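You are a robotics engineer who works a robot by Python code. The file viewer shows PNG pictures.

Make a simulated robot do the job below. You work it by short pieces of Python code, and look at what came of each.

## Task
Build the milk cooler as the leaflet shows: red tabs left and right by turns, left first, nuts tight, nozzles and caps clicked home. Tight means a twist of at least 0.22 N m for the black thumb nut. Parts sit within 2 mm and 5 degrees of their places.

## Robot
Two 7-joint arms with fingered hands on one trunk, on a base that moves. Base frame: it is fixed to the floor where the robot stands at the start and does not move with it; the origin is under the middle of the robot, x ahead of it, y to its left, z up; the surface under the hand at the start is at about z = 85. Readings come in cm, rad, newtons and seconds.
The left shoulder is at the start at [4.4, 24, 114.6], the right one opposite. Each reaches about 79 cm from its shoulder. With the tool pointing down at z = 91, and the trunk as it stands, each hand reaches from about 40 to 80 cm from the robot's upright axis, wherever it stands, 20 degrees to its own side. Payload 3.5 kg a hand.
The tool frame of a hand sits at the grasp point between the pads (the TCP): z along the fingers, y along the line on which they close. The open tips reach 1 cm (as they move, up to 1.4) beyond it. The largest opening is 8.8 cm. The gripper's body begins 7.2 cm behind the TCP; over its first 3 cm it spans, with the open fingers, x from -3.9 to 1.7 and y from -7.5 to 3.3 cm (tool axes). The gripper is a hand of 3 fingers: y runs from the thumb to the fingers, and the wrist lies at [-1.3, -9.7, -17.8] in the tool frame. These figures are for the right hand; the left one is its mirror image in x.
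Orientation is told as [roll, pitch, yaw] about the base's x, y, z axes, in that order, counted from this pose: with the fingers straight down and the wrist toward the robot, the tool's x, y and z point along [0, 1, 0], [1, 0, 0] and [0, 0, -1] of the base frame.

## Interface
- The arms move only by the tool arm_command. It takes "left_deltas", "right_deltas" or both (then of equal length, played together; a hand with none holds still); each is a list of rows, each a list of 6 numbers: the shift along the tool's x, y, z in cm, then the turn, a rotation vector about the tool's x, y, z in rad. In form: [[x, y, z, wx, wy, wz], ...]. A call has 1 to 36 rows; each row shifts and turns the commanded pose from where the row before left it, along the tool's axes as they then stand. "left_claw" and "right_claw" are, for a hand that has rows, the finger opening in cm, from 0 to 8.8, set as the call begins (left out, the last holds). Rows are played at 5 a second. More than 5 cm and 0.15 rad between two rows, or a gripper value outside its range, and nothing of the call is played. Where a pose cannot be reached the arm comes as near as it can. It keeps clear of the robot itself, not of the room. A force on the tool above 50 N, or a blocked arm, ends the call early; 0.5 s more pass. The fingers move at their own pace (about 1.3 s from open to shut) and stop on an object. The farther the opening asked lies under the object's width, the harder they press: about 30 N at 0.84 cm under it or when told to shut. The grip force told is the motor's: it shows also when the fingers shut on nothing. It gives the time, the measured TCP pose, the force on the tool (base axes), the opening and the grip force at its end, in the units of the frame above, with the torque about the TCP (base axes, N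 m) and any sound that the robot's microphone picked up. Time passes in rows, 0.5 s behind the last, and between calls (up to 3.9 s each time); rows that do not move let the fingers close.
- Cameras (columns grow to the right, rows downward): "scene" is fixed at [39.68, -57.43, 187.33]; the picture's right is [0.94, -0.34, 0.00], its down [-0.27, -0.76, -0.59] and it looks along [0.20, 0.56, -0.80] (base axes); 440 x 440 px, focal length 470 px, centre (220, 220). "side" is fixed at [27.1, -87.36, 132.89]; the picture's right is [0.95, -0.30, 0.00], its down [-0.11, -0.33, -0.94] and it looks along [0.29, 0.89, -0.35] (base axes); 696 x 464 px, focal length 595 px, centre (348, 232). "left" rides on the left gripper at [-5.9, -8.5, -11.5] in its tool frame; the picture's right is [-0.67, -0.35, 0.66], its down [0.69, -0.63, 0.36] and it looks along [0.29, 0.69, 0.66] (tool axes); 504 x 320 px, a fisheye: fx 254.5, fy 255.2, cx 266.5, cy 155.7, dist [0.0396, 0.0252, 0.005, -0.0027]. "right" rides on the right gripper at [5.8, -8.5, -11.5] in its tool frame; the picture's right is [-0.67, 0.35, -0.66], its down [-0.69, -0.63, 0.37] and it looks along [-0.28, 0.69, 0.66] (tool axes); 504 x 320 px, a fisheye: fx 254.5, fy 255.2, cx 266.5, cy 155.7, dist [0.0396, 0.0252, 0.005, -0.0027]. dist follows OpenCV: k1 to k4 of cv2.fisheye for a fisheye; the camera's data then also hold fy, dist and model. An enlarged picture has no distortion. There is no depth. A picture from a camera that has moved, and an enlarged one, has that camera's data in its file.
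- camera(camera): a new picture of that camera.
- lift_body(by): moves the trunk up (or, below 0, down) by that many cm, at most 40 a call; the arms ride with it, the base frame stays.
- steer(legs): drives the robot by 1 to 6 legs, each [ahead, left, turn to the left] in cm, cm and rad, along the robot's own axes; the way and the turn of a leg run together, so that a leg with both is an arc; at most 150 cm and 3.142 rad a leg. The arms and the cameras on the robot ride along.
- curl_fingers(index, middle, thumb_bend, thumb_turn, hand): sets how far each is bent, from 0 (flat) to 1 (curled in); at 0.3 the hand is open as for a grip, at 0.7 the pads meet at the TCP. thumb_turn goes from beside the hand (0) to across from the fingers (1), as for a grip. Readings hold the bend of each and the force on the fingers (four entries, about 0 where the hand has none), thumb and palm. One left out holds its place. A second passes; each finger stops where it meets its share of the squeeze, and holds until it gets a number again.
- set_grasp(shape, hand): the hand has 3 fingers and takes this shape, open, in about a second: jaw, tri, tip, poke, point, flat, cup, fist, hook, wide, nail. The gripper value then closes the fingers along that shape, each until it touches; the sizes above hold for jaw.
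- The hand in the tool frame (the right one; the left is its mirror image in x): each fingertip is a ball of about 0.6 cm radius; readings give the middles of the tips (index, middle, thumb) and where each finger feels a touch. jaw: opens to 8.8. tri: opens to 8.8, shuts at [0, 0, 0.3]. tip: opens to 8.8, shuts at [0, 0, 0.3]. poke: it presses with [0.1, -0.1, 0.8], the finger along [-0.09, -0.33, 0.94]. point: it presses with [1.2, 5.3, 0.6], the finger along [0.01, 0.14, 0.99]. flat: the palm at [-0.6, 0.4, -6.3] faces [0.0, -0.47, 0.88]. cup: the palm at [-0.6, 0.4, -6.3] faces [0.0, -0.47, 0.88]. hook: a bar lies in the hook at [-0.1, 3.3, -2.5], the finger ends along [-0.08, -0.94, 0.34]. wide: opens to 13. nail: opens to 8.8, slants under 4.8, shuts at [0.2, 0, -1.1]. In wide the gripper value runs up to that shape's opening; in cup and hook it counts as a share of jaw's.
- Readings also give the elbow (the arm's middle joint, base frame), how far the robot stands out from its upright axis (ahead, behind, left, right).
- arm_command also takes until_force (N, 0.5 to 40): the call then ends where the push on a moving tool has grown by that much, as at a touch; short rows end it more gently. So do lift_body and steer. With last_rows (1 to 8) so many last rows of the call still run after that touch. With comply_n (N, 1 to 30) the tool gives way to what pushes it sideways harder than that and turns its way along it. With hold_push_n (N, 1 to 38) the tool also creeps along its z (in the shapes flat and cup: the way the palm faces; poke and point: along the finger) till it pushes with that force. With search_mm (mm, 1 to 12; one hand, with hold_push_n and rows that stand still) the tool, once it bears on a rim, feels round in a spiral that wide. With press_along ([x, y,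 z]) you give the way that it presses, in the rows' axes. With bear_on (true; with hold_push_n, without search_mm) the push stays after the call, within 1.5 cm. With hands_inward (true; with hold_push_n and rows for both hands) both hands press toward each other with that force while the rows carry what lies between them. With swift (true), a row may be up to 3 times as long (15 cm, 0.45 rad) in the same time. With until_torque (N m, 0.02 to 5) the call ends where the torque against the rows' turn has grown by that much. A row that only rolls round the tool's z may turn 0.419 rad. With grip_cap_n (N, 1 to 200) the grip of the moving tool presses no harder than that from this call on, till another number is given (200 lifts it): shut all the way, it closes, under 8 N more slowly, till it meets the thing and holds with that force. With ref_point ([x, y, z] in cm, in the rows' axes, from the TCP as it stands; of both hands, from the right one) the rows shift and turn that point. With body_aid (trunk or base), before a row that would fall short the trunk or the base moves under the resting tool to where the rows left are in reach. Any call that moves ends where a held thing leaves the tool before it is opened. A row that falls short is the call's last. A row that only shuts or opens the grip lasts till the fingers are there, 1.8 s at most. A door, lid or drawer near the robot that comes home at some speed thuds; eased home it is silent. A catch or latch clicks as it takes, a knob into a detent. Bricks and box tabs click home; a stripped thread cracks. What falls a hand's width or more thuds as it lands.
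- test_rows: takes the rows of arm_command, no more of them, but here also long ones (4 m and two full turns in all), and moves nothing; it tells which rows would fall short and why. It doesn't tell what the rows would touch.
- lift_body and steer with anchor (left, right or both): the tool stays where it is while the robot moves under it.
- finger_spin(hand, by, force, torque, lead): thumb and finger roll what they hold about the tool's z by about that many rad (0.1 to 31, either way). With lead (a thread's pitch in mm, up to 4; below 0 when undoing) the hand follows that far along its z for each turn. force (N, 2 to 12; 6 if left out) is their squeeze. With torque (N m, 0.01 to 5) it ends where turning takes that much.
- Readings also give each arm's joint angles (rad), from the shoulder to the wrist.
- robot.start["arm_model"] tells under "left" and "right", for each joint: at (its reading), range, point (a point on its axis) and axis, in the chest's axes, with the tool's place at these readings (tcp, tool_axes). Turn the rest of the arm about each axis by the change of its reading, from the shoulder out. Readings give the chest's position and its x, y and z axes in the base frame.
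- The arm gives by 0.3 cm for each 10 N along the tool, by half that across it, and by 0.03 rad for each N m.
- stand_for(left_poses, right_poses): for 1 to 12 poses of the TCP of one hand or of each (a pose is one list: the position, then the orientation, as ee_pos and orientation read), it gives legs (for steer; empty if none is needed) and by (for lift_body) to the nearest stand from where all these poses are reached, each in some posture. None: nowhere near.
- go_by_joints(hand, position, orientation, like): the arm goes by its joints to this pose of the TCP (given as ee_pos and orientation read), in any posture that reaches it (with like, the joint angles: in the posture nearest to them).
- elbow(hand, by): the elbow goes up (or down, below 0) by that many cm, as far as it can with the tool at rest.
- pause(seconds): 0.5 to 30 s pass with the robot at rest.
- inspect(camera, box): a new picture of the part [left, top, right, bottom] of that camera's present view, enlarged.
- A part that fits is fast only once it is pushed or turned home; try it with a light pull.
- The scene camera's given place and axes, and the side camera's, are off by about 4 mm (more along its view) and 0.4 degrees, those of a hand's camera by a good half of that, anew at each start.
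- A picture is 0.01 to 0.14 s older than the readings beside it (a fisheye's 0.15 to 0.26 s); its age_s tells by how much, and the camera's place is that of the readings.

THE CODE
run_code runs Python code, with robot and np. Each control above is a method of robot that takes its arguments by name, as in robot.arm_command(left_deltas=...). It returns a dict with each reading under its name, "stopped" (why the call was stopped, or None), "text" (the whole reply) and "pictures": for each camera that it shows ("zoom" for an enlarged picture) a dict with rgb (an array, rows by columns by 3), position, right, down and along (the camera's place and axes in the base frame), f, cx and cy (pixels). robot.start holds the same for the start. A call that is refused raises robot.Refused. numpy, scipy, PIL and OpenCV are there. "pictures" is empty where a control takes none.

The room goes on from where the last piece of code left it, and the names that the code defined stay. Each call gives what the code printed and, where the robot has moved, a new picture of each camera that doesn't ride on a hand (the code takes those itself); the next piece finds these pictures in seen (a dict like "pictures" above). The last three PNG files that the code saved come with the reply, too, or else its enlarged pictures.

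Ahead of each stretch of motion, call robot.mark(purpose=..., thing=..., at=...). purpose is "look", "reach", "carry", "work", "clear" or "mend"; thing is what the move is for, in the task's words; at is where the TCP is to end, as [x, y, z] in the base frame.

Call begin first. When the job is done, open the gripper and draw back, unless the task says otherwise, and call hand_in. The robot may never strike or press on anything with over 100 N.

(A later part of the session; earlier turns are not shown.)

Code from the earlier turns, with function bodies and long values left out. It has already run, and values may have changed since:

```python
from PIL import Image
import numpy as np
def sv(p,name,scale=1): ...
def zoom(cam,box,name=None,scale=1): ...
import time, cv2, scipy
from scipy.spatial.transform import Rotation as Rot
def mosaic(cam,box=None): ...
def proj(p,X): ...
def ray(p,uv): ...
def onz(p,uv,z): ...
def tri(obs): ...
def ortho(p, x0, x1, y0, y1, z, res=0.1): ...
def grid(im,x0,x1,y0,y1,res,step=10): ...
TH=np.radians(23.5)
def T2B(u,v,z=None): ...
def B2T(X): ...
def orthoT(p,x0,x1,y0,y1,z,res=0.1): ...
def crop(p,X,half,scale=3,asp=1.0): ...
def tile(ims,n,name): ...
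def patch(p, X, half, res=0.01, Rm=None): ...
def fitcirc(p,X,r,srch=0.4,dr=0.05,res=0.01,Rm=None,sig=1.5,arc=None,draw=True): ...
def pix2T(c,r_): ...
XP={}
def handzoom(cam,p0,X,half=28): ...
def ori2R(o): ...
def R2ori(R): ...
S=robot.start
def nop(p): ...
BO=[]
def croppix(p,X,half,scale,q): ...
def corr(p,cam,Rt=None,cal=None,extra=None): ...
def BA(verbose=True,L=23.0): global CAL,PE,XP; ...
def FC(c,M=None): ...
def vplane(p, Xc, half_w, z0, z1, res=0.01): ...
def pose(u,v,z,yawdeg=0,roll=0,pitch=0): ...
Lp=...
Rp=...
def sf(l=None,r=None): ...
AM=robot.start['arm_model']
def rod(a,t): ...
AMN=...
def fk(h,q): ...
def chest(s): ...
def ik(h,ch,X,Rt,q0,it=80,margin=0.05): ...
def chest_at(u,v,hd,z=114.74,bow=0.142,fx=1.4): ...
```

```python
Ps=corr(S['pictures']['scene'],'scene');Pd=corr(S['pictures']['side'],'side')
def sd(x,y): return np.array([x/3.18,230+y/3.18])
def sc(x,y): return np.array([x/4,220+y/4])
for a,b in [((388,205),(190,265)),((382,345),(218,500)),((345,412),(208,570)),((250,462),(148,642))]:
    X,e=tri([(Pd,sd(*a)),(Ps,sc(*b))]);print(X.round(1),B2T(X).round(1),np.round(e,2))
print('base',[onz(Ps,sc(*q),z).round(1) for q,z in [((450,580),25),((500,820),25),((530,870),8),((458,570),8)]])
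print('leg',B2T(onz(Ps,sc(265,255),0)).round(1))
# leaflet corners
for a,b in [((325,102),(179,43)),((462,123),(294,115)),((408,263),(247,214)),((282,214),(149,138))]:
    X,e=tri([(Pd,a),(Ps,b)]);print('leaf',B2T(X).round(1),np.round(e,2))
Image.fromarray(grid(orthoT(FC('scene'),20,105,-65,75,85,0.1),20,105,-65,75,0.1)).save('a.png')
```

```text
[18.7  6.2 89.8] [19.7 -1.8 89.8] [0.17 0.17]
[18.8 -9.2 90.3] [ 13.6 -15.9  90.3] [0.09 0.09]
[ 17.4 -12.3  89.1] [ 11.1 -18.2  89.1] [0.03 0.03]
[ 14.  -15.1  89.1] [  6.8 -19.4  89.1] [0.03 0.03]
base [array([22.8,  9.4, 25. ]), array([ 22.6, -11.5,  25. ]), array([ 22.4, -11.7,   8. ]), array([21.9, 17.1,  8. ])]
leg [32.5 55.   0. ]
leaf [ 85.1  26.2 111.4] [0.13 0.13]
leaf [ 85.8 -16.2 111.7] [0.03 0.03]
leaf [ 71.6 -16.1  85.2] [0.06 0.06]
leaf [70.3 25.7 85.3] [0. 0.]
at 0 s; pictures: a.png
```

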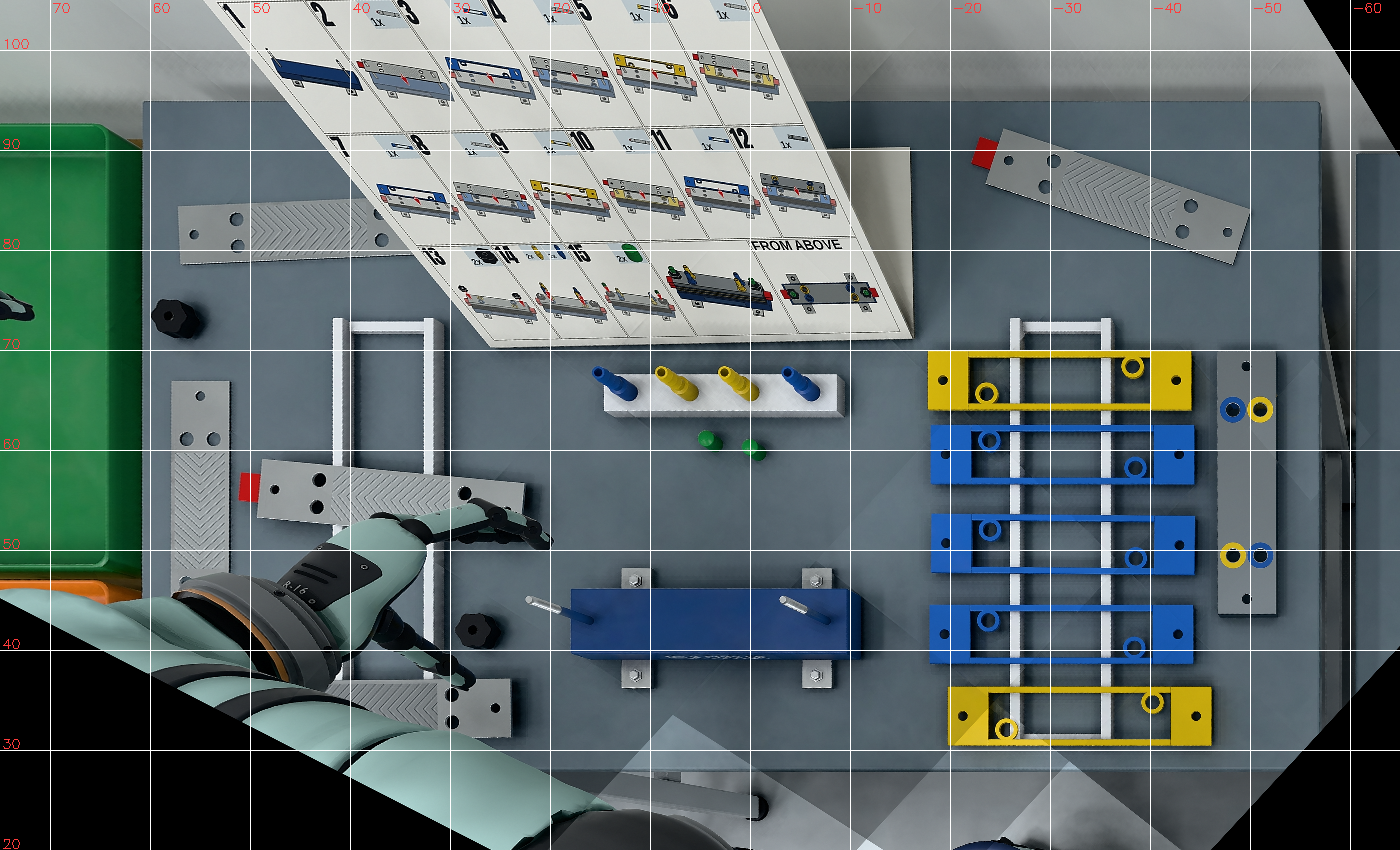

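```python
def elbowdist(q,h):
    p,R,P,A=fk(h,q);return P[3]
def ik_all(h,ch,X,Rt,n=14,seed=0,margin=0.05):
    rng=np.random.default_rng(seed);rg=AMN[h]['rg'];out=[]
    sg=1 if h=='left' else -1
    for i in range(n):
        q0=rng.uniform(rg[:,0]*0.8,rg[:,1]*0.8);q0[0]=rng.uniform(-0.3,2);q0[1]=rng.uniform(0.2,1.6);q0[3]=rng.uniform(0.8,2.2)
        q,e=ik(h,ch,X,Rt,q0,it=60,margin=margin)
        if e<1e-3: out.append(q)
    return out
def marg(h,q):
    rg=AMN[h]['rg'];return np.minimum(q-rg[:,0],rg[:,1]-q)
t=time.time()
for st in [(0,2,0,114.7),(0,2,0,122),(4,2,0,114.7),(4,2,0,122)]:
    ch=chest_at(*st);print('stand',st)
    for h,PP in [('left',Lp),('right',Rp)]:
        for k,ps in PP.items():
            sol=ik_all(h,ch,ps[:3],ori2R(ps[3:]),n=10)
            sol=[q for q in sol if (ch[0]+ch[1]@elbowdist(q,h))[2]>98 and abs(elbowdist(q,h)[1])>24]
            if sol:
                q=max(sol,key=lambda q:marg(h,q).min());print(' ',h,k,len(sol),q.round(2),marg(h,q).min().round(2),B2T(ch[0]+ch[1]@elbowdist(q,h)).round(0))
            else: print(' ',h,k,'none')
print(time.time()-t)
```

```text
stand (0, 2, 0, 114.7)
  left P1 1 [-0.81  2.14  0.24  2.44  0.42 -0.79  2.13] 0.08 [ 14.  52. 126.]
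  left P2 2 [ 1.15  1.38 -1.32  1.81  1.17 -0.84  1.16] 0.71 [ 23.  51. 115.]
  left P3 none
  left P4 none
  left C 3 [ 1.36  0.56 -1.36  2.08  1.33 -2.06  2.46] 0.44 [ 36.  32. 108.]
  left Chi 5 [ 1.7   0.66 -1.35  2.14  1.66 -2.02  2.51] 0.37 [ 37.  31. 119.]
  left N2 none
  left SL 4 [ 2.18  0.89 -2.18  2.36 -2.65  1.21 -1.28] 0.16 [ 32.  35. 131.]
  right Y1 4 [-0.43  1.86 -0.06  2.46  0.63 -0.84  1.74] 0.05 [  8. -51. 121.]
  right Y2 3 [ 1.21  1.03 -1.17  1.2   1.38 -0.92  0.83] 1.16 [ 30. -41. 110.]
  right P5 none
  right CV none
  right C 3 [ 1.37  0.54 -1.36  2.07  1.33 -2.07  2.46] 0.45 [ 36. -28. 107.]
  right Chi 5 [ 1.7   0.65 -1.35  2.13  1.66 -2.02  2.52] 0.38 [ 37. -27. 119.]
  right SR 4 [ 2.23  0.84 -2.23  2.35 -2.63  1.15 -1.21] 0.16 [ 32. -30. 132.]
  right Z 2 [ 1.33  0.58 -1.11  1.26  1.14 -1.38  1.42] 0.98 [ 36. -29. 107.]
stand (0, 2, 0, 122)
  left P1 3 [ 0.87  1.66 -1.62  2.37  0.27 -0.93  2.03] 0.14 [ 14.  55. 124.]
  left P2 2 [ 1.03  1.26 -1.33  1.68  0.97 -0.73  1.21] 0.83 [ 24.  50. 118.]
  left P3 none
  left P4 none
  left C 3 [ 1.14  0.49 -1.37  1.96  1.05 -1.97  2.32] 0.55 [ 33.  32. 108.]
  left Chi 4 [ 1.46  0.58 -1.36  2.11  1.43 -2.06  2.49] 0.41 [ 36.  32. 118.]
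  left N2 none
  left SL 2 [ 1.17  0.93 -1.33  2.28  1.1  -1.82  2.23] 0.23 [ 30.  43. 115.]
  right Y1 3 [ 0.89  1.71 -1.67  2.37  0.2  -0.87  2.04] 0.15 [ 13. -51. 125.]
  right Y2 5 [ 1.13  0.91 -1.2   1.04  1.29 -0.76  0.76] 1.01 [ 30. -39. 114.]
  right P5 none
  right CV none
  right C 2 [ 1.14  0.48 -1.37  1.95  1.05 -1.98  2.32] 0.56 [ 33. -28. 108.]
  right Chi 3 [ 1.46  0.57 -1.36  2.1   1.43 -2.07  2.5 ] 0.42 [ 37. -28. 118.]
  right SR 2 [ 1.18  0.92 -1.34  2.28  1.11 -1.84  2.23] 0.24 [ 31. -39. 115.]
  right Z 2 [ 1.23  0.49 -1.14  1.12  0.99 -1.21  1.37] 0.89 [ 35. -27. 111.]
stand (4, 2, 0, 114.7)
  left P1 none
  left P2 2 [ 1.14  1.48 -1.36  1.97  1.07 -0.84  1.29] 0.54 [ 24.  53. 116.]
  left P3 none
  left P4 none
  left C 2 [ 1.43  0.54 -1.46  2.19  1.41 -2.14  2.67] 0.32 [ 40.  31. 109.]
  left Chi 4 [ 1.79  0.64 -1.42  2.26  1.72 -2.04  2.69] 0.25 [ 41.  30. 121.]
  left N2 none
  left SL none
  right Y1 none
  right Y2 4 [ 1.18  1.16 -1.21  1.44  1.3  -0.92  1.  ] 1.07 [ 31. -44. 111.]
  right P5 none
  right CV none
  right C 2 [ 1.44  0.53 -1.46  2.18  1.41 -2.15  2.68] 0.32 [ 40. -27. 109.]
  right Chi 4 [ 1.8   0.63 -1.42  2.25  1.73 -2.04  2.7 ] 0.26 [ 41. -26. 121.]
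  right SR none
  right Z 3 [ 1.24  0.63 -1.04  1.49  1.12 -1.53  1.55] 1.03 [ 38. -31. 106.]
stand (4, 2, 0, 122)
  left P1 4 [-0.37  1.32 -0.23  2.42  0.55 -1.03  1.38] 0.09 [  4.  55. 114.]
  left P2 2 [ 0.99  1.35 -1.37  1.85  0.84 -0.75  1.37] 0.67 [ 26.  52. 119.]
  left P3 none
  left P4 none
  left C 3 [ 1.17  0.48 -1.46  2.07  1.11 -2.09  2.52] 0.44 [ 37.  31. 108.]
  left Chi 3 [ 1.53  0.56 -1.45  2.22  1.5  -2.12  2.7 ] 0.29 [ 41.  30. 120.]
  left N2 none
  left SL 2 [ 1.18  0.94 -1.41  2.41  1.12 -1.94  2.39] 0.1 [ 34.  43. 115.]
  right Y1 4 [-0.43  1.43 -0.23  2.41  0.47 -0.93  1.47] 0.1 [  5. -52. 117.]
  right Y2 5 [ 1.08  1.05 -1.24  1.3   1.16 -0.78  0.98] 1.21 [ 32. -43. 115.]
  right P5 none
  right CV none
  right C 2 [ 1.17  0.47 -1.46  2.06  1.11 -2.1   2.52] 0.45 [ 37. -27. 108.]
  right Chi 3 [ 1.54  0.55 -1.46  2.21  1.51 -2.13  2.71] 0.29 [ 41. -26. 120.]
  right SR 2 [ 1.19  0.92 -1.41  2.4   1.13 -1.96  2.41] 0.11 [ 35. -39. 115.]
  right Z 2 [ 1.18  0.58 -1.16  1.37  0.97 -1.33  1.54] 0.98 [ 38. -30. 111.]
13.001834869384766
at 0 s; pictures: none, as the robot has not moved
```

```python
QN=np.array([1.15,1.0,-1.3,1.8,1.15,-1.2,1.5])
def ikopt(h,ch,X,Rt,q0=QN,steps=12):
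    q,e=ik(h,ch,X,Rt,q0,it=50,margin=0.0)
    if e>2e-3: return q,-e*30
    rg=AMN[h]['rg']
    def cost(q):
        p,R,P,A=fk(h,q);m=marg(h,q).copy();m[3]=min(m[3]*1.0,(q[3]-0.45))
        E=ch[0]+ch[1]@P[3]
        m=np.append(m,[(E[2]-99)/20,(abs(P[3][1])-18)/20+max(0,P[3][0]-25)/20])
        return -np.log(np.exp(-6*m).sum())/6,m.min()
    best=cost(q);st=0.25
    for i in range(steps):
        p,R,P,A=fk(h,q);J=np.vstack([np.cross(A,p-P).T/30,A.T]);nv=np.linalg.svd(J)[2][-1]
        ok=False
        for s in(1,-1):
            q2,e=ik(h,ch,X,Rt,q+s*st*nv,it=6,margin=0.0)
            if e<2e-3:
                c=cost(q2)
                if c[0]>best[0]+1e-3: q,best,ok=q2,c,True;break
        if not ok:
            st/=2
            if st<0.06:break
    return q,best[1]
Rp['B1']=pose(41.2,-31.7,86.3);Rp['B3']=pose(58.9,-31.8,86.3);Lp['N2']=pose(72.5,56.3,86,30);Lp['P3']=pose(53.8,54.8,85.5,-90)
def ev(st,l,r):
    ch=chest_at(*st)
    return {h[0]+k:round(float(ikopt(h,ch,PP[k][:3],ori2R(PP[k][3:]))[1]),2) for h,PP,ks in[('left',Lp,l),('right',Rp,r)] for k in ks}
t=time.time()
for st in [(-1,2,0,120),(-3,2,0,120),(-1,2,0,126),(2,10,0,120),(2,14,0,120),(0,16,0,120),(4,10,0,120),(0,20,-10,120),(3,16,-10,120),(4,16,-20,120),(4,22,-25,120),(4,22,-25,112),(4,-10,0,120),(2,-10,0,120),(0,-14,10,120),(4,-12,30,120),(4,-12,35,115)]:
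    print(st,ev(st,['P1','P2','P3','P4','N2','C','Chi','SL'],['Y1','B1','Y2','CV','P5','C','Chi','SR','Z']))
print(time.time()-t)
```

```text
(-1, 2, 0, 120) {'lP1': 0.16, 'lP2': 0.83, 'lP3': -5.47, 'lP4': -12.25, 'lN2': -8.25, 'lC': 0.54, 'lChi': 0.42, 'lSL': 0.24, 'rY1': 0.16, 'rB1': 0.34, 'rY2': 0.57, 'rCV': -5.84, 'rP5': -13.97, 'rC': 0.55, 'rChi': 0.43, 'rSR': 0.24, 'rZ': 0.66}
(-3, 2, 0, 120) {'lP1': 0.21, 'lP2': 0.93, 'lP3': -6.25, 'lP4': -13.78, 'lN2': -9.29, 'lC': 0.61, 'lChi': 0.48, 'lSL': 0.3, 'rY1': 0.21, 'rB1': 0.4, 'rY2': 0.39, 'rCV': -7.4, 'rP5': -15.55, 'rC': 0.62, 'rChi': 0.5, 'rSR': 0.31, 'rZ': 0.5}
(-1, 2, 0, 126) {'lP1': 0.3, 'lP2': 0.97, 'lP3': -6.7, 'lP4': -13.55, 'lN2': -9.22, 'lC': 0.65, 'lChi': 0.48, 'lSL': 0.34, 'rY1': 0.3, 'rB1': 0.47, 'rY2': 0.37, 'rCV': -7.88, 'rP5': -15.26, 'rC': 0.65, 'rChi': 0.49, 'rSR': 0.34, 'rZ': 0.48}
(2, 10, 0, 120) {'lP1': -0.51, 'lP2': 0.64, 'lP3': 0.1, 'lP4': -7.51, 'lN2': -1.27, 'lC': 0.45, 'lChi': 0.37, 'lSL': 0.29, 'rY1': 0.27, 'rB1': 0.42, 'rY2': 0.61, 'rCV': -9.68, 'rP5': -14.34, 'rC': 0.28, 'rChi': 0.15, 'rSR': 0.07, 'rZ': 0.92}
(2, 14, 0, 120) {'lP1': -0.32, 'lP2': 0.63, 'lP3': 0.37, 'lP4': -6.68, 'lN2': -0.09, 'lC': 0.44, 'lChi': 0.4, 'lSL': 0.39, 'rY1': 0.35, 'rB1': 0.53, 'rY2': 0.48, 'rCV': -11.52, 'rP5': -13.52, 'rC': 0.22, 'rChi': 0.08, 'rSR': 0.07, 'rZ': 0.91}
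(0, 16, 0, 120) {'lP1': 0.0, 'lP2': 0.72, 'lP3': 0.29, 'lP4': -8.08, 'lN2': -1.79, 'lC': 0.33, 'lChi': 0.38, 'lSL': 0.5, 'rY1': 0.47, 'rB1': 0.63, 'rY2': 0.17, 'rCV': -12.94, 'rP5': -16.42, 'rC': 0.26, 'rChi': 0.13, 'rSR': 0.15, 'rZ': 0.85}
(4, 10, 0, 120) {'lP1': -1.57, 'lP2': 0.56, 'lP3': 0.32, 'lP4': -5.93, 'lN2': 0.08, 'lC': 0.37, 'lChi': 0.28, 'lSL': 0.23, 'rY1': 0.22, 'rB1': 0.37, 'rY2': 0.74, 'rCV': -6.91, 'rP5': -10.71, 'rC': 0.23, 'rChi': 0.09, 'rSR': 0.01, 'rZ': 0.93}
(0, 20, -10, 120) {'lP1': -1.38, 'lP2': 0.57, 'lP3': 0.48, 'lP4': -6.39, 'lN2': 0.39, 'lC': 0.44, 'lChi': 0.37, 'lSL': 0.31, 'rY1': 0.69, 'rB1': 0.83, 'rY2': -4.89, 'rCV': -16.92, 'rP5': -20.5, 'rC': 0.37, 'rChi': 0.25, 'rSR': 0.3, 'rZ': 0.53}
(3, 16, -10, 120) {'lP1': -3.77, 'lP2': 0.44, 'lP3': 0.45, 'lP4': -2.11, 'lN2': 0.56, 'lC': 0.28, 'lChi': 0.21, 'lSL': 0.17, 'rY1': 0.5, 'rB1': 0.62, 'rY2': 0.04, 'rCV': -13.55, 'rP5': -16.62, 'rC': 0.31, 'rChi': 0.18, 'rSR': 0.18, 'rZ': 0.77}
(4, 16, -20, 120) {'lP1': -8.55, 'lP2': 0.29, 'lP3': 0.45, 'lP4': 0.27, 'lN2': 0.82, 'lC': 0.06, 'lChi': 0.06, 'lSL': -1.31, 'rY1': 0.54, 'rB1': 0.72, 'rY2': -2.46, 'rCV': -14.66, 'rP5': -18.71, 'rC': 0.43, 'rChi': 0.3, 'rSR': 0.29, 'rZ': 0.52}
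(4, 22, -25, 120) {'lP1': -6.71, 'lP2': 0.24, 'lP3': 0.48, 'lP4': 0.5, 'lN2': 1.0, 'lC': 0.05, 'lChi': 0.08, 'lSL': -3.08, 'rY1': 0.79, 'rB1': 0.95, 'rY2': -6.1, 'rCV': -20.86, 'rP5': -22.56, 'rC': 0.46, 'rChi': 0.33, 'rSR': 0.41, 'rZ': 0.26}
(4, 22, -25, 112) {'lP1': -19.75, 'lP2': 0.11, 'lP3': -0.36, 'lP4': 0.66, 'lN2': 0.88, 'lC': 0.06, 'lChi': 0.16, 'lSL': 0.0, 'rY1': 0.68, 'rB1': 0.81, 'rY2': -5.32, 'rCV': -20.3, 'rP5': -21.17, 'rC': 0.35, 'rChi': 0.31, 'rSR': 0.35, 'rZ': 0.45}
(4, -10, 0, 120) {'lP1': 0.29, 'lP2': 0.86, 'lP3': -8.72, 'lP4': -10.65, 'lN2': -8.5, 'lC': 0.15, 'lChi': 0.01, 'lSL': 0.01, 'rY1': -4.88, 'rB1': 0.09, 'rY2': 0.89, 'rCV': 0.41, 'rP5': -7.9, 'rC': 0.4, 'rChi': 0.31, 'rSR': 0.33, 'rZ': 0.65}
(2, -10, 0, 120) {'lP1': 0.35, 'lP2': 0.94, 'lP3': -9.78, 'lP4': -13.54, 'lN2': -9.48, 'lC': 0.21, 'lChi': 0.08, 'lSL': 0.07, 'rY1': -3.76, 'rB1': 0.15, 'rY2': 0.86, 'rCV': 0.21, 'rP5': -9.52, 'rC': 0.44, 'rChi': 0.4, 'rSR': 0.4, 'rZ': 0.52}
(0, -14, 10, 120) {'lP1': 0.59, 'lP2': 0.72, 'lP3': -15.49, 'lP4': -19.02, 'lN2': -15.27, 'lC': 0.39, 'lChi': 0.26, 'lSL': 0.29, 'rY1': -2.66, 'rB1': 0.1, 'rY2': 0.89, 'rCV': 0.47, 'rP5': -7.84, 'rC': 0.41, 'rChi': 0.34, 'rSR': 0.31, 'rZ': 0.56}
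(4, -12, 30, 120) {'lP1': 0.64, 'lP2': 0.48, 'lP3': -18.59, 'lP4': -21.4, 'lN2': -17.82, 'lC': 0.57, 'lChi': 0.45, 'lSL': 0.45, 'rY1': -7.49, 'rB1': -6.63, 'rY2': 0.61, 'rCV': 0.77, 'rP5': 0.33, 'rC': -0.35, 'rChi': -6.61, 'rSR': -0.38, 'rZ': 0.75}
(4, -12, 35, 115) {'lP1': 0.64, 'lP2': 0.42, 'lP3': -19.36, 'lP4': -22.52, 'lN2': -18.65, 'lC': 0.57, 'lChi': 0.5, 'lSL': 0.49, 'rY1': -10.56, 'rB1': -9.06, 'rY2': 0.51, 'rCV': 0.56, 'rP5': 0.57, 'rC': -4.36, 'rChi': 0.01, 'rSR': -8.83, 'rZ': 0.59}
6.843981742858887
at 0 s; pictures: none, as the robot has not moved
```

```python
Rp['B2']=pose(50.1,-31.8,86.3);Lp['Chi']=pose(42,2,96.5);Rp['Chi']=pose(42,2,96.5);Lp['P1hi']=pose(35,35.7,92);Lp['P3hi']=pose(53.8,54.8,92,-90)
out=[]
for u in [-4,-2,0,2]:
  for v in [12,16,20]:
    for hd in [-6,0,6]:
      for z in [120,126]:
        e=ev((u,v,hd,z),['P1','P1hi','P3','Chi'],['B2','Chi']);out.append((min(e.values()),(u,v,hd,z),e))
out.sort(key=lambda a:-a[0])
for o in out[:10]:print(o)
```

```text
(0.07, (0, 20, 0, 126), {'lP1': 0.19, 'lP1hi': 0.07, 'lP3': 0.22, 'lChi': 0.1, 'rB2': 0.89, 'rChi': 0.19})
(0.06, (-2, 20, -6, 126), {'lP1': 0.18, 'lP1hi': 0.06, 'lP3': 0.22, 'lChi': 0.35, 'rB2': 0.7, 'rChi': 0.34})
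(0.02, (2, 20, 0, 126), {'lP1': 0.15, 'lP1hi': 0.02, 'lP3': 0.42, 'lChi': 0.08, 'rB2': 0.97, 'rChi': 0.12})
(0.01, (-2, 20, 0, 120), {'lP1': 0.08, 'lP1hi': 0.01, 'lP3': 0.28, 'lChi': 0.14, 'rB2': 0.95, 'rChi': 0.17})
(0.0, (-4, 20, -6, 120), {'lP1': 0.07, 'lP1hi': 0.0, 'lP3': 0.28, 'lChi': 0.39, 'rB2': 0.75, 'rChi': 0.35})
(0.0, (-2, 16, 0, 120), {'lP1': 0.06, 'lP1hi': 0.0, 'lP3': 0.01, 'lChi': 0.39, 'rB2': 0.98, 'rChi': 0.21})
(0.0, (0, 16, -6, 126), {'lP1': 0.12, 'lP1hi': 0.0, 'lP3': 0.22, 'lChi': 0.47, 'rB2': 0.94, 'rChi': 0.31})
(0.0, (0, 20, -6, 126), {'lP1': 0.13, 'lP1hi': 0.0, 'lP3': 0.42, 'lChi': 0.33, 'rB2': 0.8, 'rChi': 0.27})
(0.0, (2, 16, 0, 126), {'lP1': 0.12, 'lP1hi': 0.0, 'lP3': 0.23, 'lChi': 0.34, 'rB2': 0.96, 'rChi': 0.15})
(-0.03, (-4, 20, 0, 120), {'lP1': 0.14, 'lP1hi': 0.07, 'lP3': -0.03, 'lChi': 0.14, 'rB2': 0.86, 'rChi': 0.25})
at 0 s; pictures: none, as the robot has not moved
```

```python
ST=dict(robot.start)
LOG=[]
def upd(r,show=True):
    global ST
    for k,v in r.items():
        if k not in('pictures',): ST[k]=v
    LOG.append({k:v for k,v in r.items() if k!='pictures'})
    if show: brief(r)
    return r
KNOWN=set(robot.start.keys())
def yawT(h): return np.degrees(ST[h+'_orientation'][2]-TH)
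def brief(r=None,hands=('left','right')):
    print('t',ST['time_s'],'stopped',ST['stopped'],{k:v for k,v in (r or {}).items() if k not in KNOWN})
    for h in hands:
        o=ST[h+'_orientation']
        print(' ',h,B2T(ST[h+'_ee_pos']).round(2),'rp',o[:2],'yaw %.2f'%yawT(h),'F',B2T(ST[h+'_force']).round(1),'M',B2T(ST[h+'_moment']).round(2),'gap',ST[h+'_finger_gap'],'gf',ST[h+'_gripper_force'],'ff',ST[h+'_finger forces'],'q',np.round(ST[h+'_joint angles'],2))
def cur(h): return np.array(ST[h+'_ee_pos'],float),ori2R(ST[h+'_orientation'])
def RT(yawdeg=0,roll=0,pitch=0): return ori2R([roll,pitch,TH+np.radians(yawdeg)])
def basepose():
    x,y,a=ST['robot x, y, heading'];return B2T([x,y,0])[:2],np.degrees(a-TH)
def leg_to(u,v,hd):
    x,y,a=ST['robot x, y, heading'];d=T2B(u,v)-np.array([x,y]);th=TH+np.radians(hd)-a
    d=np.array([[np.cos(a),np.sin(a)],[-np.sin(a),np.cos(a)]])@d
    if abs(th)>1e-4:
        V=np.array([[np.sin(th),-(1-np.cos(th))],[1-np.cos(th),np.sin(th)]])/th;d=np.linalg.solve(V,d)
    return [float(d[0]),float(d[1]),float(th)]
def path(p0,R0_,wps,vmax=4.0,acc=1.3,wmax=0.12,blend=4.0,vend=0.6,n=None):
    # wps: list of (pos,R or None[,blend]); rounded corners, eased speed
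    P=[np.array(p0,float)]+[np.array(w[0],float) for w in wps];Rs=[R0_]
    for w in wps: Rs.append(Rs[-1] if w[1] is None else w[1])
    Q=[Rot.from_matrix(R0_.T@R).as_rotvec() for R in Rs]
    kw=vmax/wmax
    V=[np.concatenate([p,q*kw]) for p,q in zip(P,Q)]
    pts=[V[0]]
    for i in range(1,len(V)-1):
        b=wps[i-1][2] if len(wps[i-1])>2 else blend
        a=V[i-1]-V[i];c=V[i+1]-V[i];la,lc=np.linalg.norm(a),np.linalg.norm(c)
        if la<1e-6 or lc<1e-6: pts.append(V[i]);continue
        A=V[i]+a/la*min(b,la*(0.5 if i>1 else 0.8));C=V[i]+c/lc*min(b,lc*(0.5 if i<len(V)-2 else 0.8))
        for s in np.linspace(0,1,16): pts.append((1-s)**2*A+2*s*(1-s)*V[i]+s*s*C)
    pts.append(V[-1]);pts=np.array(pts);d=np.diff(pts,axis=0)
    L=np.concatenate([[0],np.cumsum(np.maximum(np.linalg.norm(d[:,:3],axis=1),np.linalg.norm(d[:,3:],axis=1)))])
    s=np.linspace(0,L[-1],400);v=np.minimum(vmax,np.minimum(np.sqrt(0.3**2+2*acc*s),np.sqrt((vend/2)**2+2*acc*0.7*(L[-1]-s))))
    t=np.concatenate([[0],np.cumsum(np.diff(s)/((v[1:]+v[:-1])/2))])
    N=max(1,int(np.ceil(t[-1]))); N=max(N,n or 0)
    sk=np.interp(np.arange(1,N+1)/N*t[-1],t,s)
    W=np.stack([np.interp(sk,L,pts[:,j]) for j in range(6)],1)
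    return [(w[:3],R0_@Rot.from_rotvec(w[3:]/kw).as_matrix()) for w in W]
def torows(p,R,ps):
    rows=[]
    for p2,R2 in ps:
        rows.append([float(a) for a in np.concatenate([R.T@(p2-p),Rot.from_matrix(R.T@R2).as_rotvec()])]);p,R=p2,R2
    return rows
def plan(h,wps,**k):
    p,R=cur(h);return torows(p,R,path(p,R,wps,**k))
Z6=[0.]*6
def test(**rows):
    t=robot.test_rows(**{h+'_deltas':r for h,r in rows.items()})['text'];print('test:',t.split('\n')[0] if t.startswith('every row') else t);return t.startswith('every row')
def go(left=None,right=None,show=True,**k):
    a={}
    n=max(len(left or []),len(right or []))
    if left is not None:a['left_deltas']=left+[Z6]*(n-len(left))
    if right is not None:a['right_deltas']=right+[Z6]*(n-len(right))
    return upd(robot.arm_command(**a,**k),show)
def mark(purpose,thing,X): robot.mark(purpose=purpose,thing=thing,at=[round(float(a),1) for a in X])
P1c=(XP['P1T']+XP['P1E'])/2
mark('reach','first plate',P1c)
r=upd(robot.steer(legs=[leg_to(-2,2,0)]));print(basepose(),ST['chest position'],ST['chest axes'])
r=upd(robot.lift_body(by=7));print(r['text'])
```

```text
t 2.1 stopped None {}
  left [ 31.31  46.78 120.18] rp [-0.001, 0.002] yaw 0.51 F [ 0.1  0.1 -1.3] M [-0.   -0.03  0.02] gap 8.77 gf 0.1 ff [0.0, 0.0, 0.0, 0.0, 0.0, 0.1] q [-0.4   1.64  1.31  1.96  2.42 -2.03  1.07]
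  right [ 31.48   7.92 122.05] rp [-0.002, 0.002] yaw 0.51 F [0.7 0.3 0.2] M [ 0.03 -0.03  0.01] gap 8.77 gf 0.2 ff [0.0, 0.0, 0.0, 0.1, 0.0, 0.0] q [ 2.58  0.7  -1.41  1.88 -1.89  1.85 -2.  ]
(array([-2.41184916,  1.80110622]), np.float64(0.5642273954945733)) [-1.72, 1.66, 114.94] [[0.9039, 0.4038, -0.1412], [-0.4081, 0.9129, -0.0021], [0.128, 0.0595, 0.99]]
t 3.6 stopped None {}
  left [ 31.41  46.62 127.08] rp [0.001, 0.002] yaw 0.51 F [-0.   0.7 -0.6] M [-0.   -0.01  0.01] gap 8.77 gf 0.0 ff [0.0, 0.1, 0.1, 0.0, 0.0, 0.0] q [-0.32  1.68  1.11  1.92  2.36 -1.96  1.03]
  right [ 31.51   7.94 129.15] rp [0.0, 0.0] yaw 0.62 F [ 0.7  0.6 -0.4] M [0.02 0.01 0.  ] gap 8.77 gf 0.0 ff [0.0, 0.0, 0.0, 0.0, 0.0, 0.0] q [ 2.55  0.7  -1.51  1.85 -1.82  1.72 -2.  ]
time_s: 3.6
left_ee_pos: [10.21, 55.28, 127.08]
left_orientation: [0.001, 0.002, 0.419]
left_force: [-0.3, 0.6, -0.6]
left_moment: [0.0, -0.01, 0.01]
left_finger_gap: 8.77
left_gripper_force: 0.0
left_shape: jaw
left_bend: [0.3, 0.3, 0.3, 0.97]
left_finger forces: [0.0, 0.1, 0.1, 0.0, 0.0, 0.0]
left_fingertips: [[-0.5, 4.93, 0.17], [0.88, 5.01, 0.33], [0.02, -5.05, 0.13]]
left_joint angles: [-0.316, 1.684, 1.11, 1.915, 2.361, -1.96, 1.03]
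left_elbow: [-21.95, 50.97, 127.53]
right_ee_pos: [25.73, 19.85, 129.15]
right_orientation: [0.0, 0.0, 0.421]
right_force: [0.4, 0.8, -0.4]
right_moment: [0.01, 0.02, 0.0]
right_finger_gap: 8.77
right_gripper_force: 0.0
right_shape: jaw
right_bend: [0.3, 0.3, 0.3, 0.97]
right_finger forces: [0.0, 0.0, 0.0, 0.0, 0.0, 0.0]
right_fingertips: [[0.46, 4.92, 0.15], [-0.89, 4.93, 0.29], [0.06, -4.99, 0.04]]
right_joint angles: [2.55, 0.696, -1.508, 1.847, -1.817, 1.719, -1.998]
right_elbow: [27.32, -12.64, 149.35]
trunk travel left (down, up): [-29.5, 16.0]
robot x, y, heading: [-2.92, 0.69, 0.42]
stands out: [40.5, 26.1, 60.5, 30.5]
chest position: [-3.61, 0.79, 121.73]
chest axes: [[0.9107, 0.4068, -0.0718], [-0.408, 0.913, -0.0018], [0.0648, 0.031, 0.9974]]
at 4 s; pictures: scene, side
```

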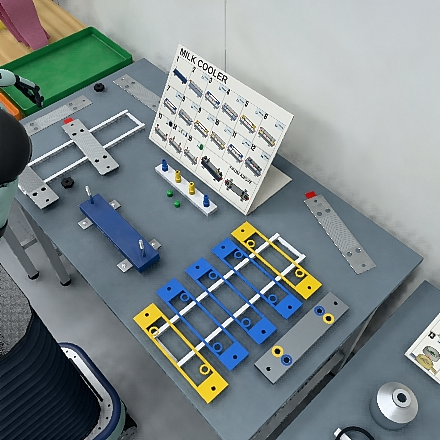

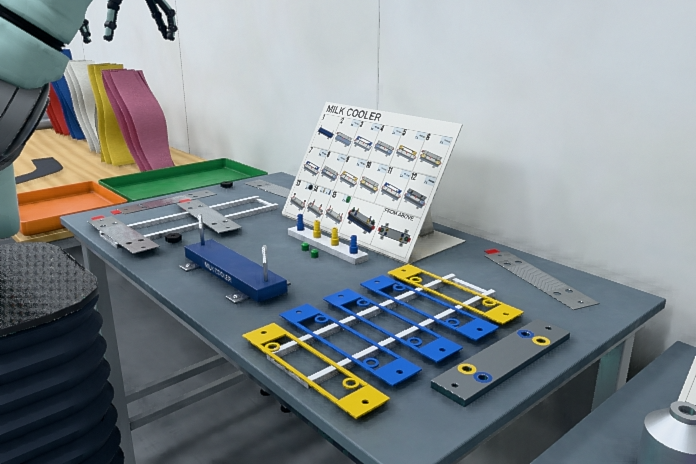

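```python
def chest_at(u,v,hd,z=121.7):
    bow=0.142-0.01*(z-114.7);fx=1.4-0.29*(z-114.7)
    a=TH+np.radians(hd);Rz=Rot.from_euler('z',a).as_matrix()
    return T2B(u,v,z)+Rz@np.array([fx,0,0]),Rz@Rot.from_euler('y',bow).as_matrix()
def hcam(h):
    p=robot.camera(camera=h)['pictures'][h];return p
def camR(cam): return cur(cam)[1] if cam in('left','right') else np.eye(3)
def zoomat(cam,X,p0=None,half=None):
    if cam in('scene','side'):
        p0=corr(robot.start['pictures'][cam],cam);H,W=p0['rgb'].shape[:2];hw,hh=W/12,H/12
        if half: hw,hh=half*W/H,half
    else:
        H,W=320,504;hw=hh=half or 22
    uv=proj(p0 if cam in('scene','side') else corr(p0,cam,camR(cam)),X)
    if not(3<uv[0]<W-3 and 3<uv[1]<H-3): return None
    l=int(np.clip(uv[0]-hw,0,W-2*hw));t=int(np.clip(uv[1]-hh,0,H-2*hh))
    return zoom(cam,[l,t,l+int(2*hw),t+int(2*hh)])
RAD=lambda k:0.3 if k in('SL','SR') else (0.378 if k[0]=='Z' else (0.48 if k[0] in'YB' else 0.47))
PEND=[]
def observe(cam,keys,srch=0.25,name='a.png',ims=None):
    p0=hcam(cam) if cam in('left','right') else None
    ims=[] if ims is None else ims;pid=cam+'%g'%ST['time_s'] if p0 else None
    for k in keys:
        p=zoomat(cam,XP[k],p0)
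        if p is None: continue
        q=corr(p,cam,camR(cam))
        Xc,r_,im,s=fitcirc(q,XP[k],RAD(k),srch=srch,dr=0.0,res=0.01)
        im=cv2.resize(im,(170,170));d=B2T(Xc-XP[k])
        cv2.putText(im,'%d %s %s %.2f'%(len(PEND),k,cam[:2],s),(2,12),0,0.45,(255,0,255),1);cv2.putText(im,'%.2f %.2f'%(d[0],d[1]),(2,164),0,0.45,(255,0,255),1);ims.append(im)
        PEND.append(dict(cam=cam,key=k,p=nop(p),uv=proj(q,Xc),Rt=camR(cam),pid=pid,w=0.8,d=d,s=s))
    return ims
ims=observe('scene',['P1T','P2E','P3T'])
ims=observe('left',['P1T','P1E','P2T','P2E','P3E','P3T','P4E','SL','SR','Z1','Z2','Z3','Z4','B2L','B3L','Y2L'],ims=ims)
ims=observe('right',['P2E','SL','SR','Z1','Z2','Z3','Z4','Y1L','Y1R','B1L','B1R','B2L','B2R','B3L','B3R','Y2L','Y2R','P5T','P5E'],ims=ims)
tile(ims,9,'a.png')
rows=plan('left',[(P1c+[0,0,6],RT(-0.0+0.62)),(P1c+[0,0,0.2],None)]);print(len(rows));test(left=rows)
B2c=(XP['B2L']+XP['B2R'])/2
rr=plan('right',[(B2c+[0,0,14],RT(0))]);print(len(rr));test(right=rr)
```

```text
14
test: every row is in reach
17
test: every row is in reach
at 4 s; pictures: scene, side, a.png
```

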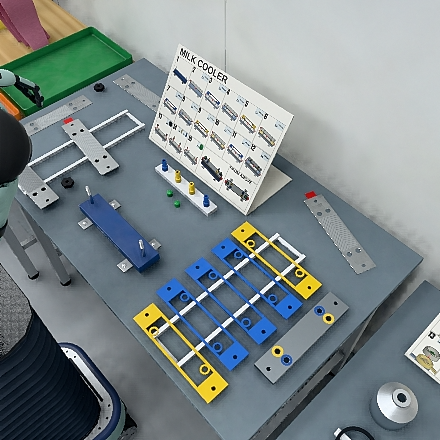

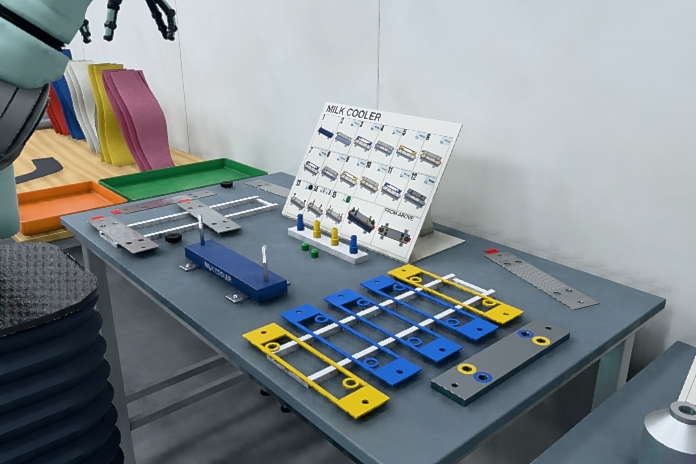

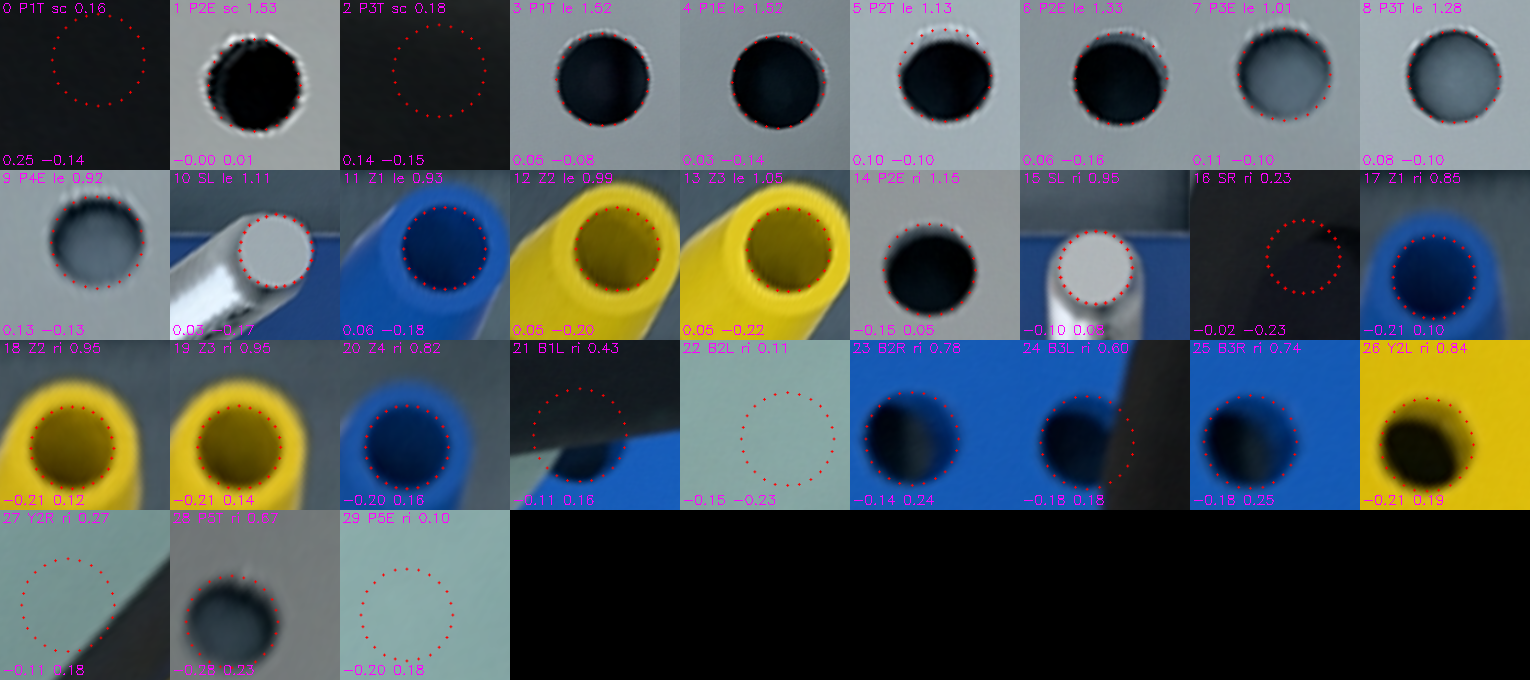

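```python
def accept(idx=None,thr=0.8):
    global PEND
    for i,o in enumerate(PEND):
        if (idx is None and o['s']>thr) or (idx is not None and i in idx): BO.append(o)
    PEND=[]
accept()
for c in ['scene','side']: observe(c,['Z1','Z2','Z3','Z4'],srch=0.1)
accept()
BA()
for k in ['SL','SR','P1T','P1E','B2L','B2R']: print(k,B2T(XP[k]).round(2))
ch=chest(ST)
for k in ['B2','Y1','C','Chi','SR']:
    for q0 in [QN,np.array([1.3,1.0,-1.5,1.9,-2.4,1.3,-1.4])]:
        q,m=ikopt('right',ch,Rp[k][:3],ori2R(Rp[k][3:]),q0,steps=20);print(k,q.round(2),round(m,2),B2T(ch[0]+ch[1]@fk('right',q)[2][3]).round(0))
Image.fromarray(np.zeros((8,8,3),np.uint8)).save('a.png')
```

```text
cost 9.030044142405206
scene [ 0.03 -0.12 -0.17] [0.3  0.06 0.37] rms 0.008
side [-0.15 -0.02 -0.  ] [ 0.06 -0.06 -0.04] rms 0.006
left [-0.16  0.02 -0.02] [-0.08 -0.06  0.04] rms 0.01
right [ 0.17  0.08 -0.04] [-0.01  0.17 -0.03] rms 0.009
[('side', 'N2', None, np.float64(0.022)), ('left', 'P2T', 'left3.6', np.float64(0.02)), ('right', 'P5T', 'right0', np.float64(0.018)), ('left', 'N2', 'left0', np.float64(0.018)), ('left', 'SL', 'left3.6', np.float64(0.018))]
sd SL [0.10656279 0.10191079 0.12941096]
SL [42.08 13.5  94.69]
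SR [42.07 -9.49 94.69]
P1T [33.7  47.17 86.38]
P1E [33.95 24.17 86.38]
B2L [ 50.19 -20.33  86.44]
B2R [ 49.99 -43.33  86.44]
B2 [ 1.05  1.27 -1.47  1.69  0.91 -0.74  1.38] 0.83 [ 20. -46. 119.]
B2 [ 1.07  1.27 -1.49  1.69 -2.61  0.73 -2.12] 0.25 [ 20. -46. 119.]
Y1 [-0.06  1.38 -0.45  2.23  0.72 -0.99  1.34] 0.29 [  2. -51. 114.]
Y1 [-0.17  1.22 -0.24  2.2  -2.86  1.07 -2.61] -0.78 [ -0. -50. 110.]
C [ 1.3   0.5  -1.55  1.82  1.08 -1.68  2.3 ] 0.69 [ 32. -27. 114.]
C [ 1.89  0.31 -2.18  1.81 -2.61  1.12 -1.1 ] 0.25 [ 33. -17. 129.]
Chi [ 1.42  0.58 -1.42  1.95  1.32 -1.84  2.32] 0.56 [ 32. -28. 119.]
Chi [ 2.    0.48 -2.03  1.94 -2.48  1.21 -1.31] 0.38 [ 32. -20. 134.]
SR [ 1.17  0.91 -1.35  2.13  1.09 -1.68  2.1 ] 0.38 [ 27. -39. 116.]
SR [ 1.88  0.77 -2.18  2.12 -2.78  1.14 -1.26] 0.08 [ 31. -30. 132.]
at 4 s; pictures: a.png
```

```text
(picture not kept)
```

```python
def mid(a,b): return (XP[a]+XP[b])/2
def yawof(a,b):
    d=B2T(XP[a]-XP[b]);return np.degrees(np.arctan2(-d[0],d[1]))
P1c=mid('P1T','P1E');B2c=mid('B2L','B2R')
X=B2c+[0,0,10];Rr=RT(yawof('B2L','B2R'))
q,m=ikopt('right',chest(ST),X,Rr);print(q,m)
mark('reach','blue gasket',X)
r=upd(robot.go_by_joints(hand='right',position=X.tolist(),orientation=R2ori(Rr).tolist(),like=q.tolist()))
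X=P1c+[0,0,4.0]
mark('reach','first plate',X)
rows=plan('left',[(X,RT(yawof('P1T','P1E')))])
if test(left=rows): r=go(left=rows,left_claw=7.4)
print(B2T(X),yawof('P1T','P1E'),ST['left_fingertips'],ST['chest position'])
```

```text
[ 0.94441547  1.38048951 -1.05560372  1.84090908  1.2439176  -1.04723432
  1.20656834] 0.6723609160966248
t 7.4 stopped None {}
  left [ 31.33  46.53 127.16] rp [0.001, 0.0] yaw 0.51 F [ 0.3  0.2 -0.5] M [0.01 0.04 0.  ] gap 8.77 gf 0.2 ff [0.0, 0.0, 0.1, 0.1, 0.0, 0.0] q [-0.32  1.68  1.11  1.92  2.36 -1.96  1.02]
  right [ 50.08 -31.74  96.28] rp [0.0, -0.003] yaw -0.52 F [-0.6 -0.1 -0.4] M [ 0.03 -0.03 -0.03] gap 8.78 gf 0.0 ff [0.0, 0.1, 0.1, 0.0, 0.0, 0.1] q [ 0.92  1.38 -1.03  1.85  1.23 -1.06  1.21]
test: every row is in reach
t 10.7 stopped None {"left joints allow a turn about the tool's z of": [5.061, -1.745]}
  left [33.93 35.72 90.45] rp [0.001, 0.0] yaw 0.51 F [-0.5  0.  -0.3] M [0.02 0.02 0.01] gap 7.26 gf 0.1 ff [0.1, 0.1, 0.0, 0.0, 0.0, 0.1] q [-0.08  1.14 -0.18  2.3   0.98 -1.34  1.17]
  right [ 50.18 -31.78  96.24] rp [-0.001, -0.002] yaw -0.35 F [-0.2 -0.4  0.9] M [0.   0.   0.02] gap 8.78 gf 0.1 ff [0.0, 0.1, 0.0, 0.0, 0.1, 0.1] q [ 0.92  1.38 -1.03  1.85  1.24 -1.06  1.21]
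[33.82348289 35.67123128 90.37791919] 0.6182293294905975 [[-0.44, 4.26, 0.22], [0.89, 4.29, 0.29], [-0.02, -4.37, 0.25]] [-3.5, 0.5, 121.76]
at 11 s; pictures: scene, side
```

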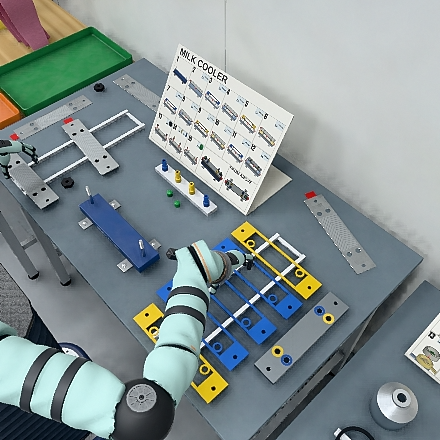

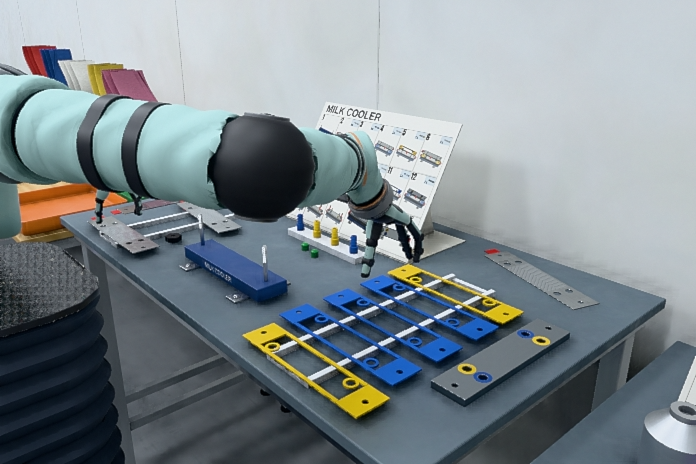

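```python
ims=observe('left',['P1T','P1E','P2T','P2E','P3E','P3T','SL','SR','Z1','Z2','Z3','Z4'])
ims=observe('right',['SL','SR','Z1','Z2','Z3','Z4','Y1L','Y1R','B1L','B1R','B2L','B2R','B3L','B3R','Y2L','Y2R','P5T','P5E','CF','CN'],ims=ims)
tile(ims,9,'a.png')
tile([cv2.resize(hcam(h)['rgb'],None,fx=1.6,fy=1.6,interpolation=cv2.INTER_CUBIC) for h in('left','right')],2,'b.png')
```

```text
at 11 s; pictures: a.png, b.png
```

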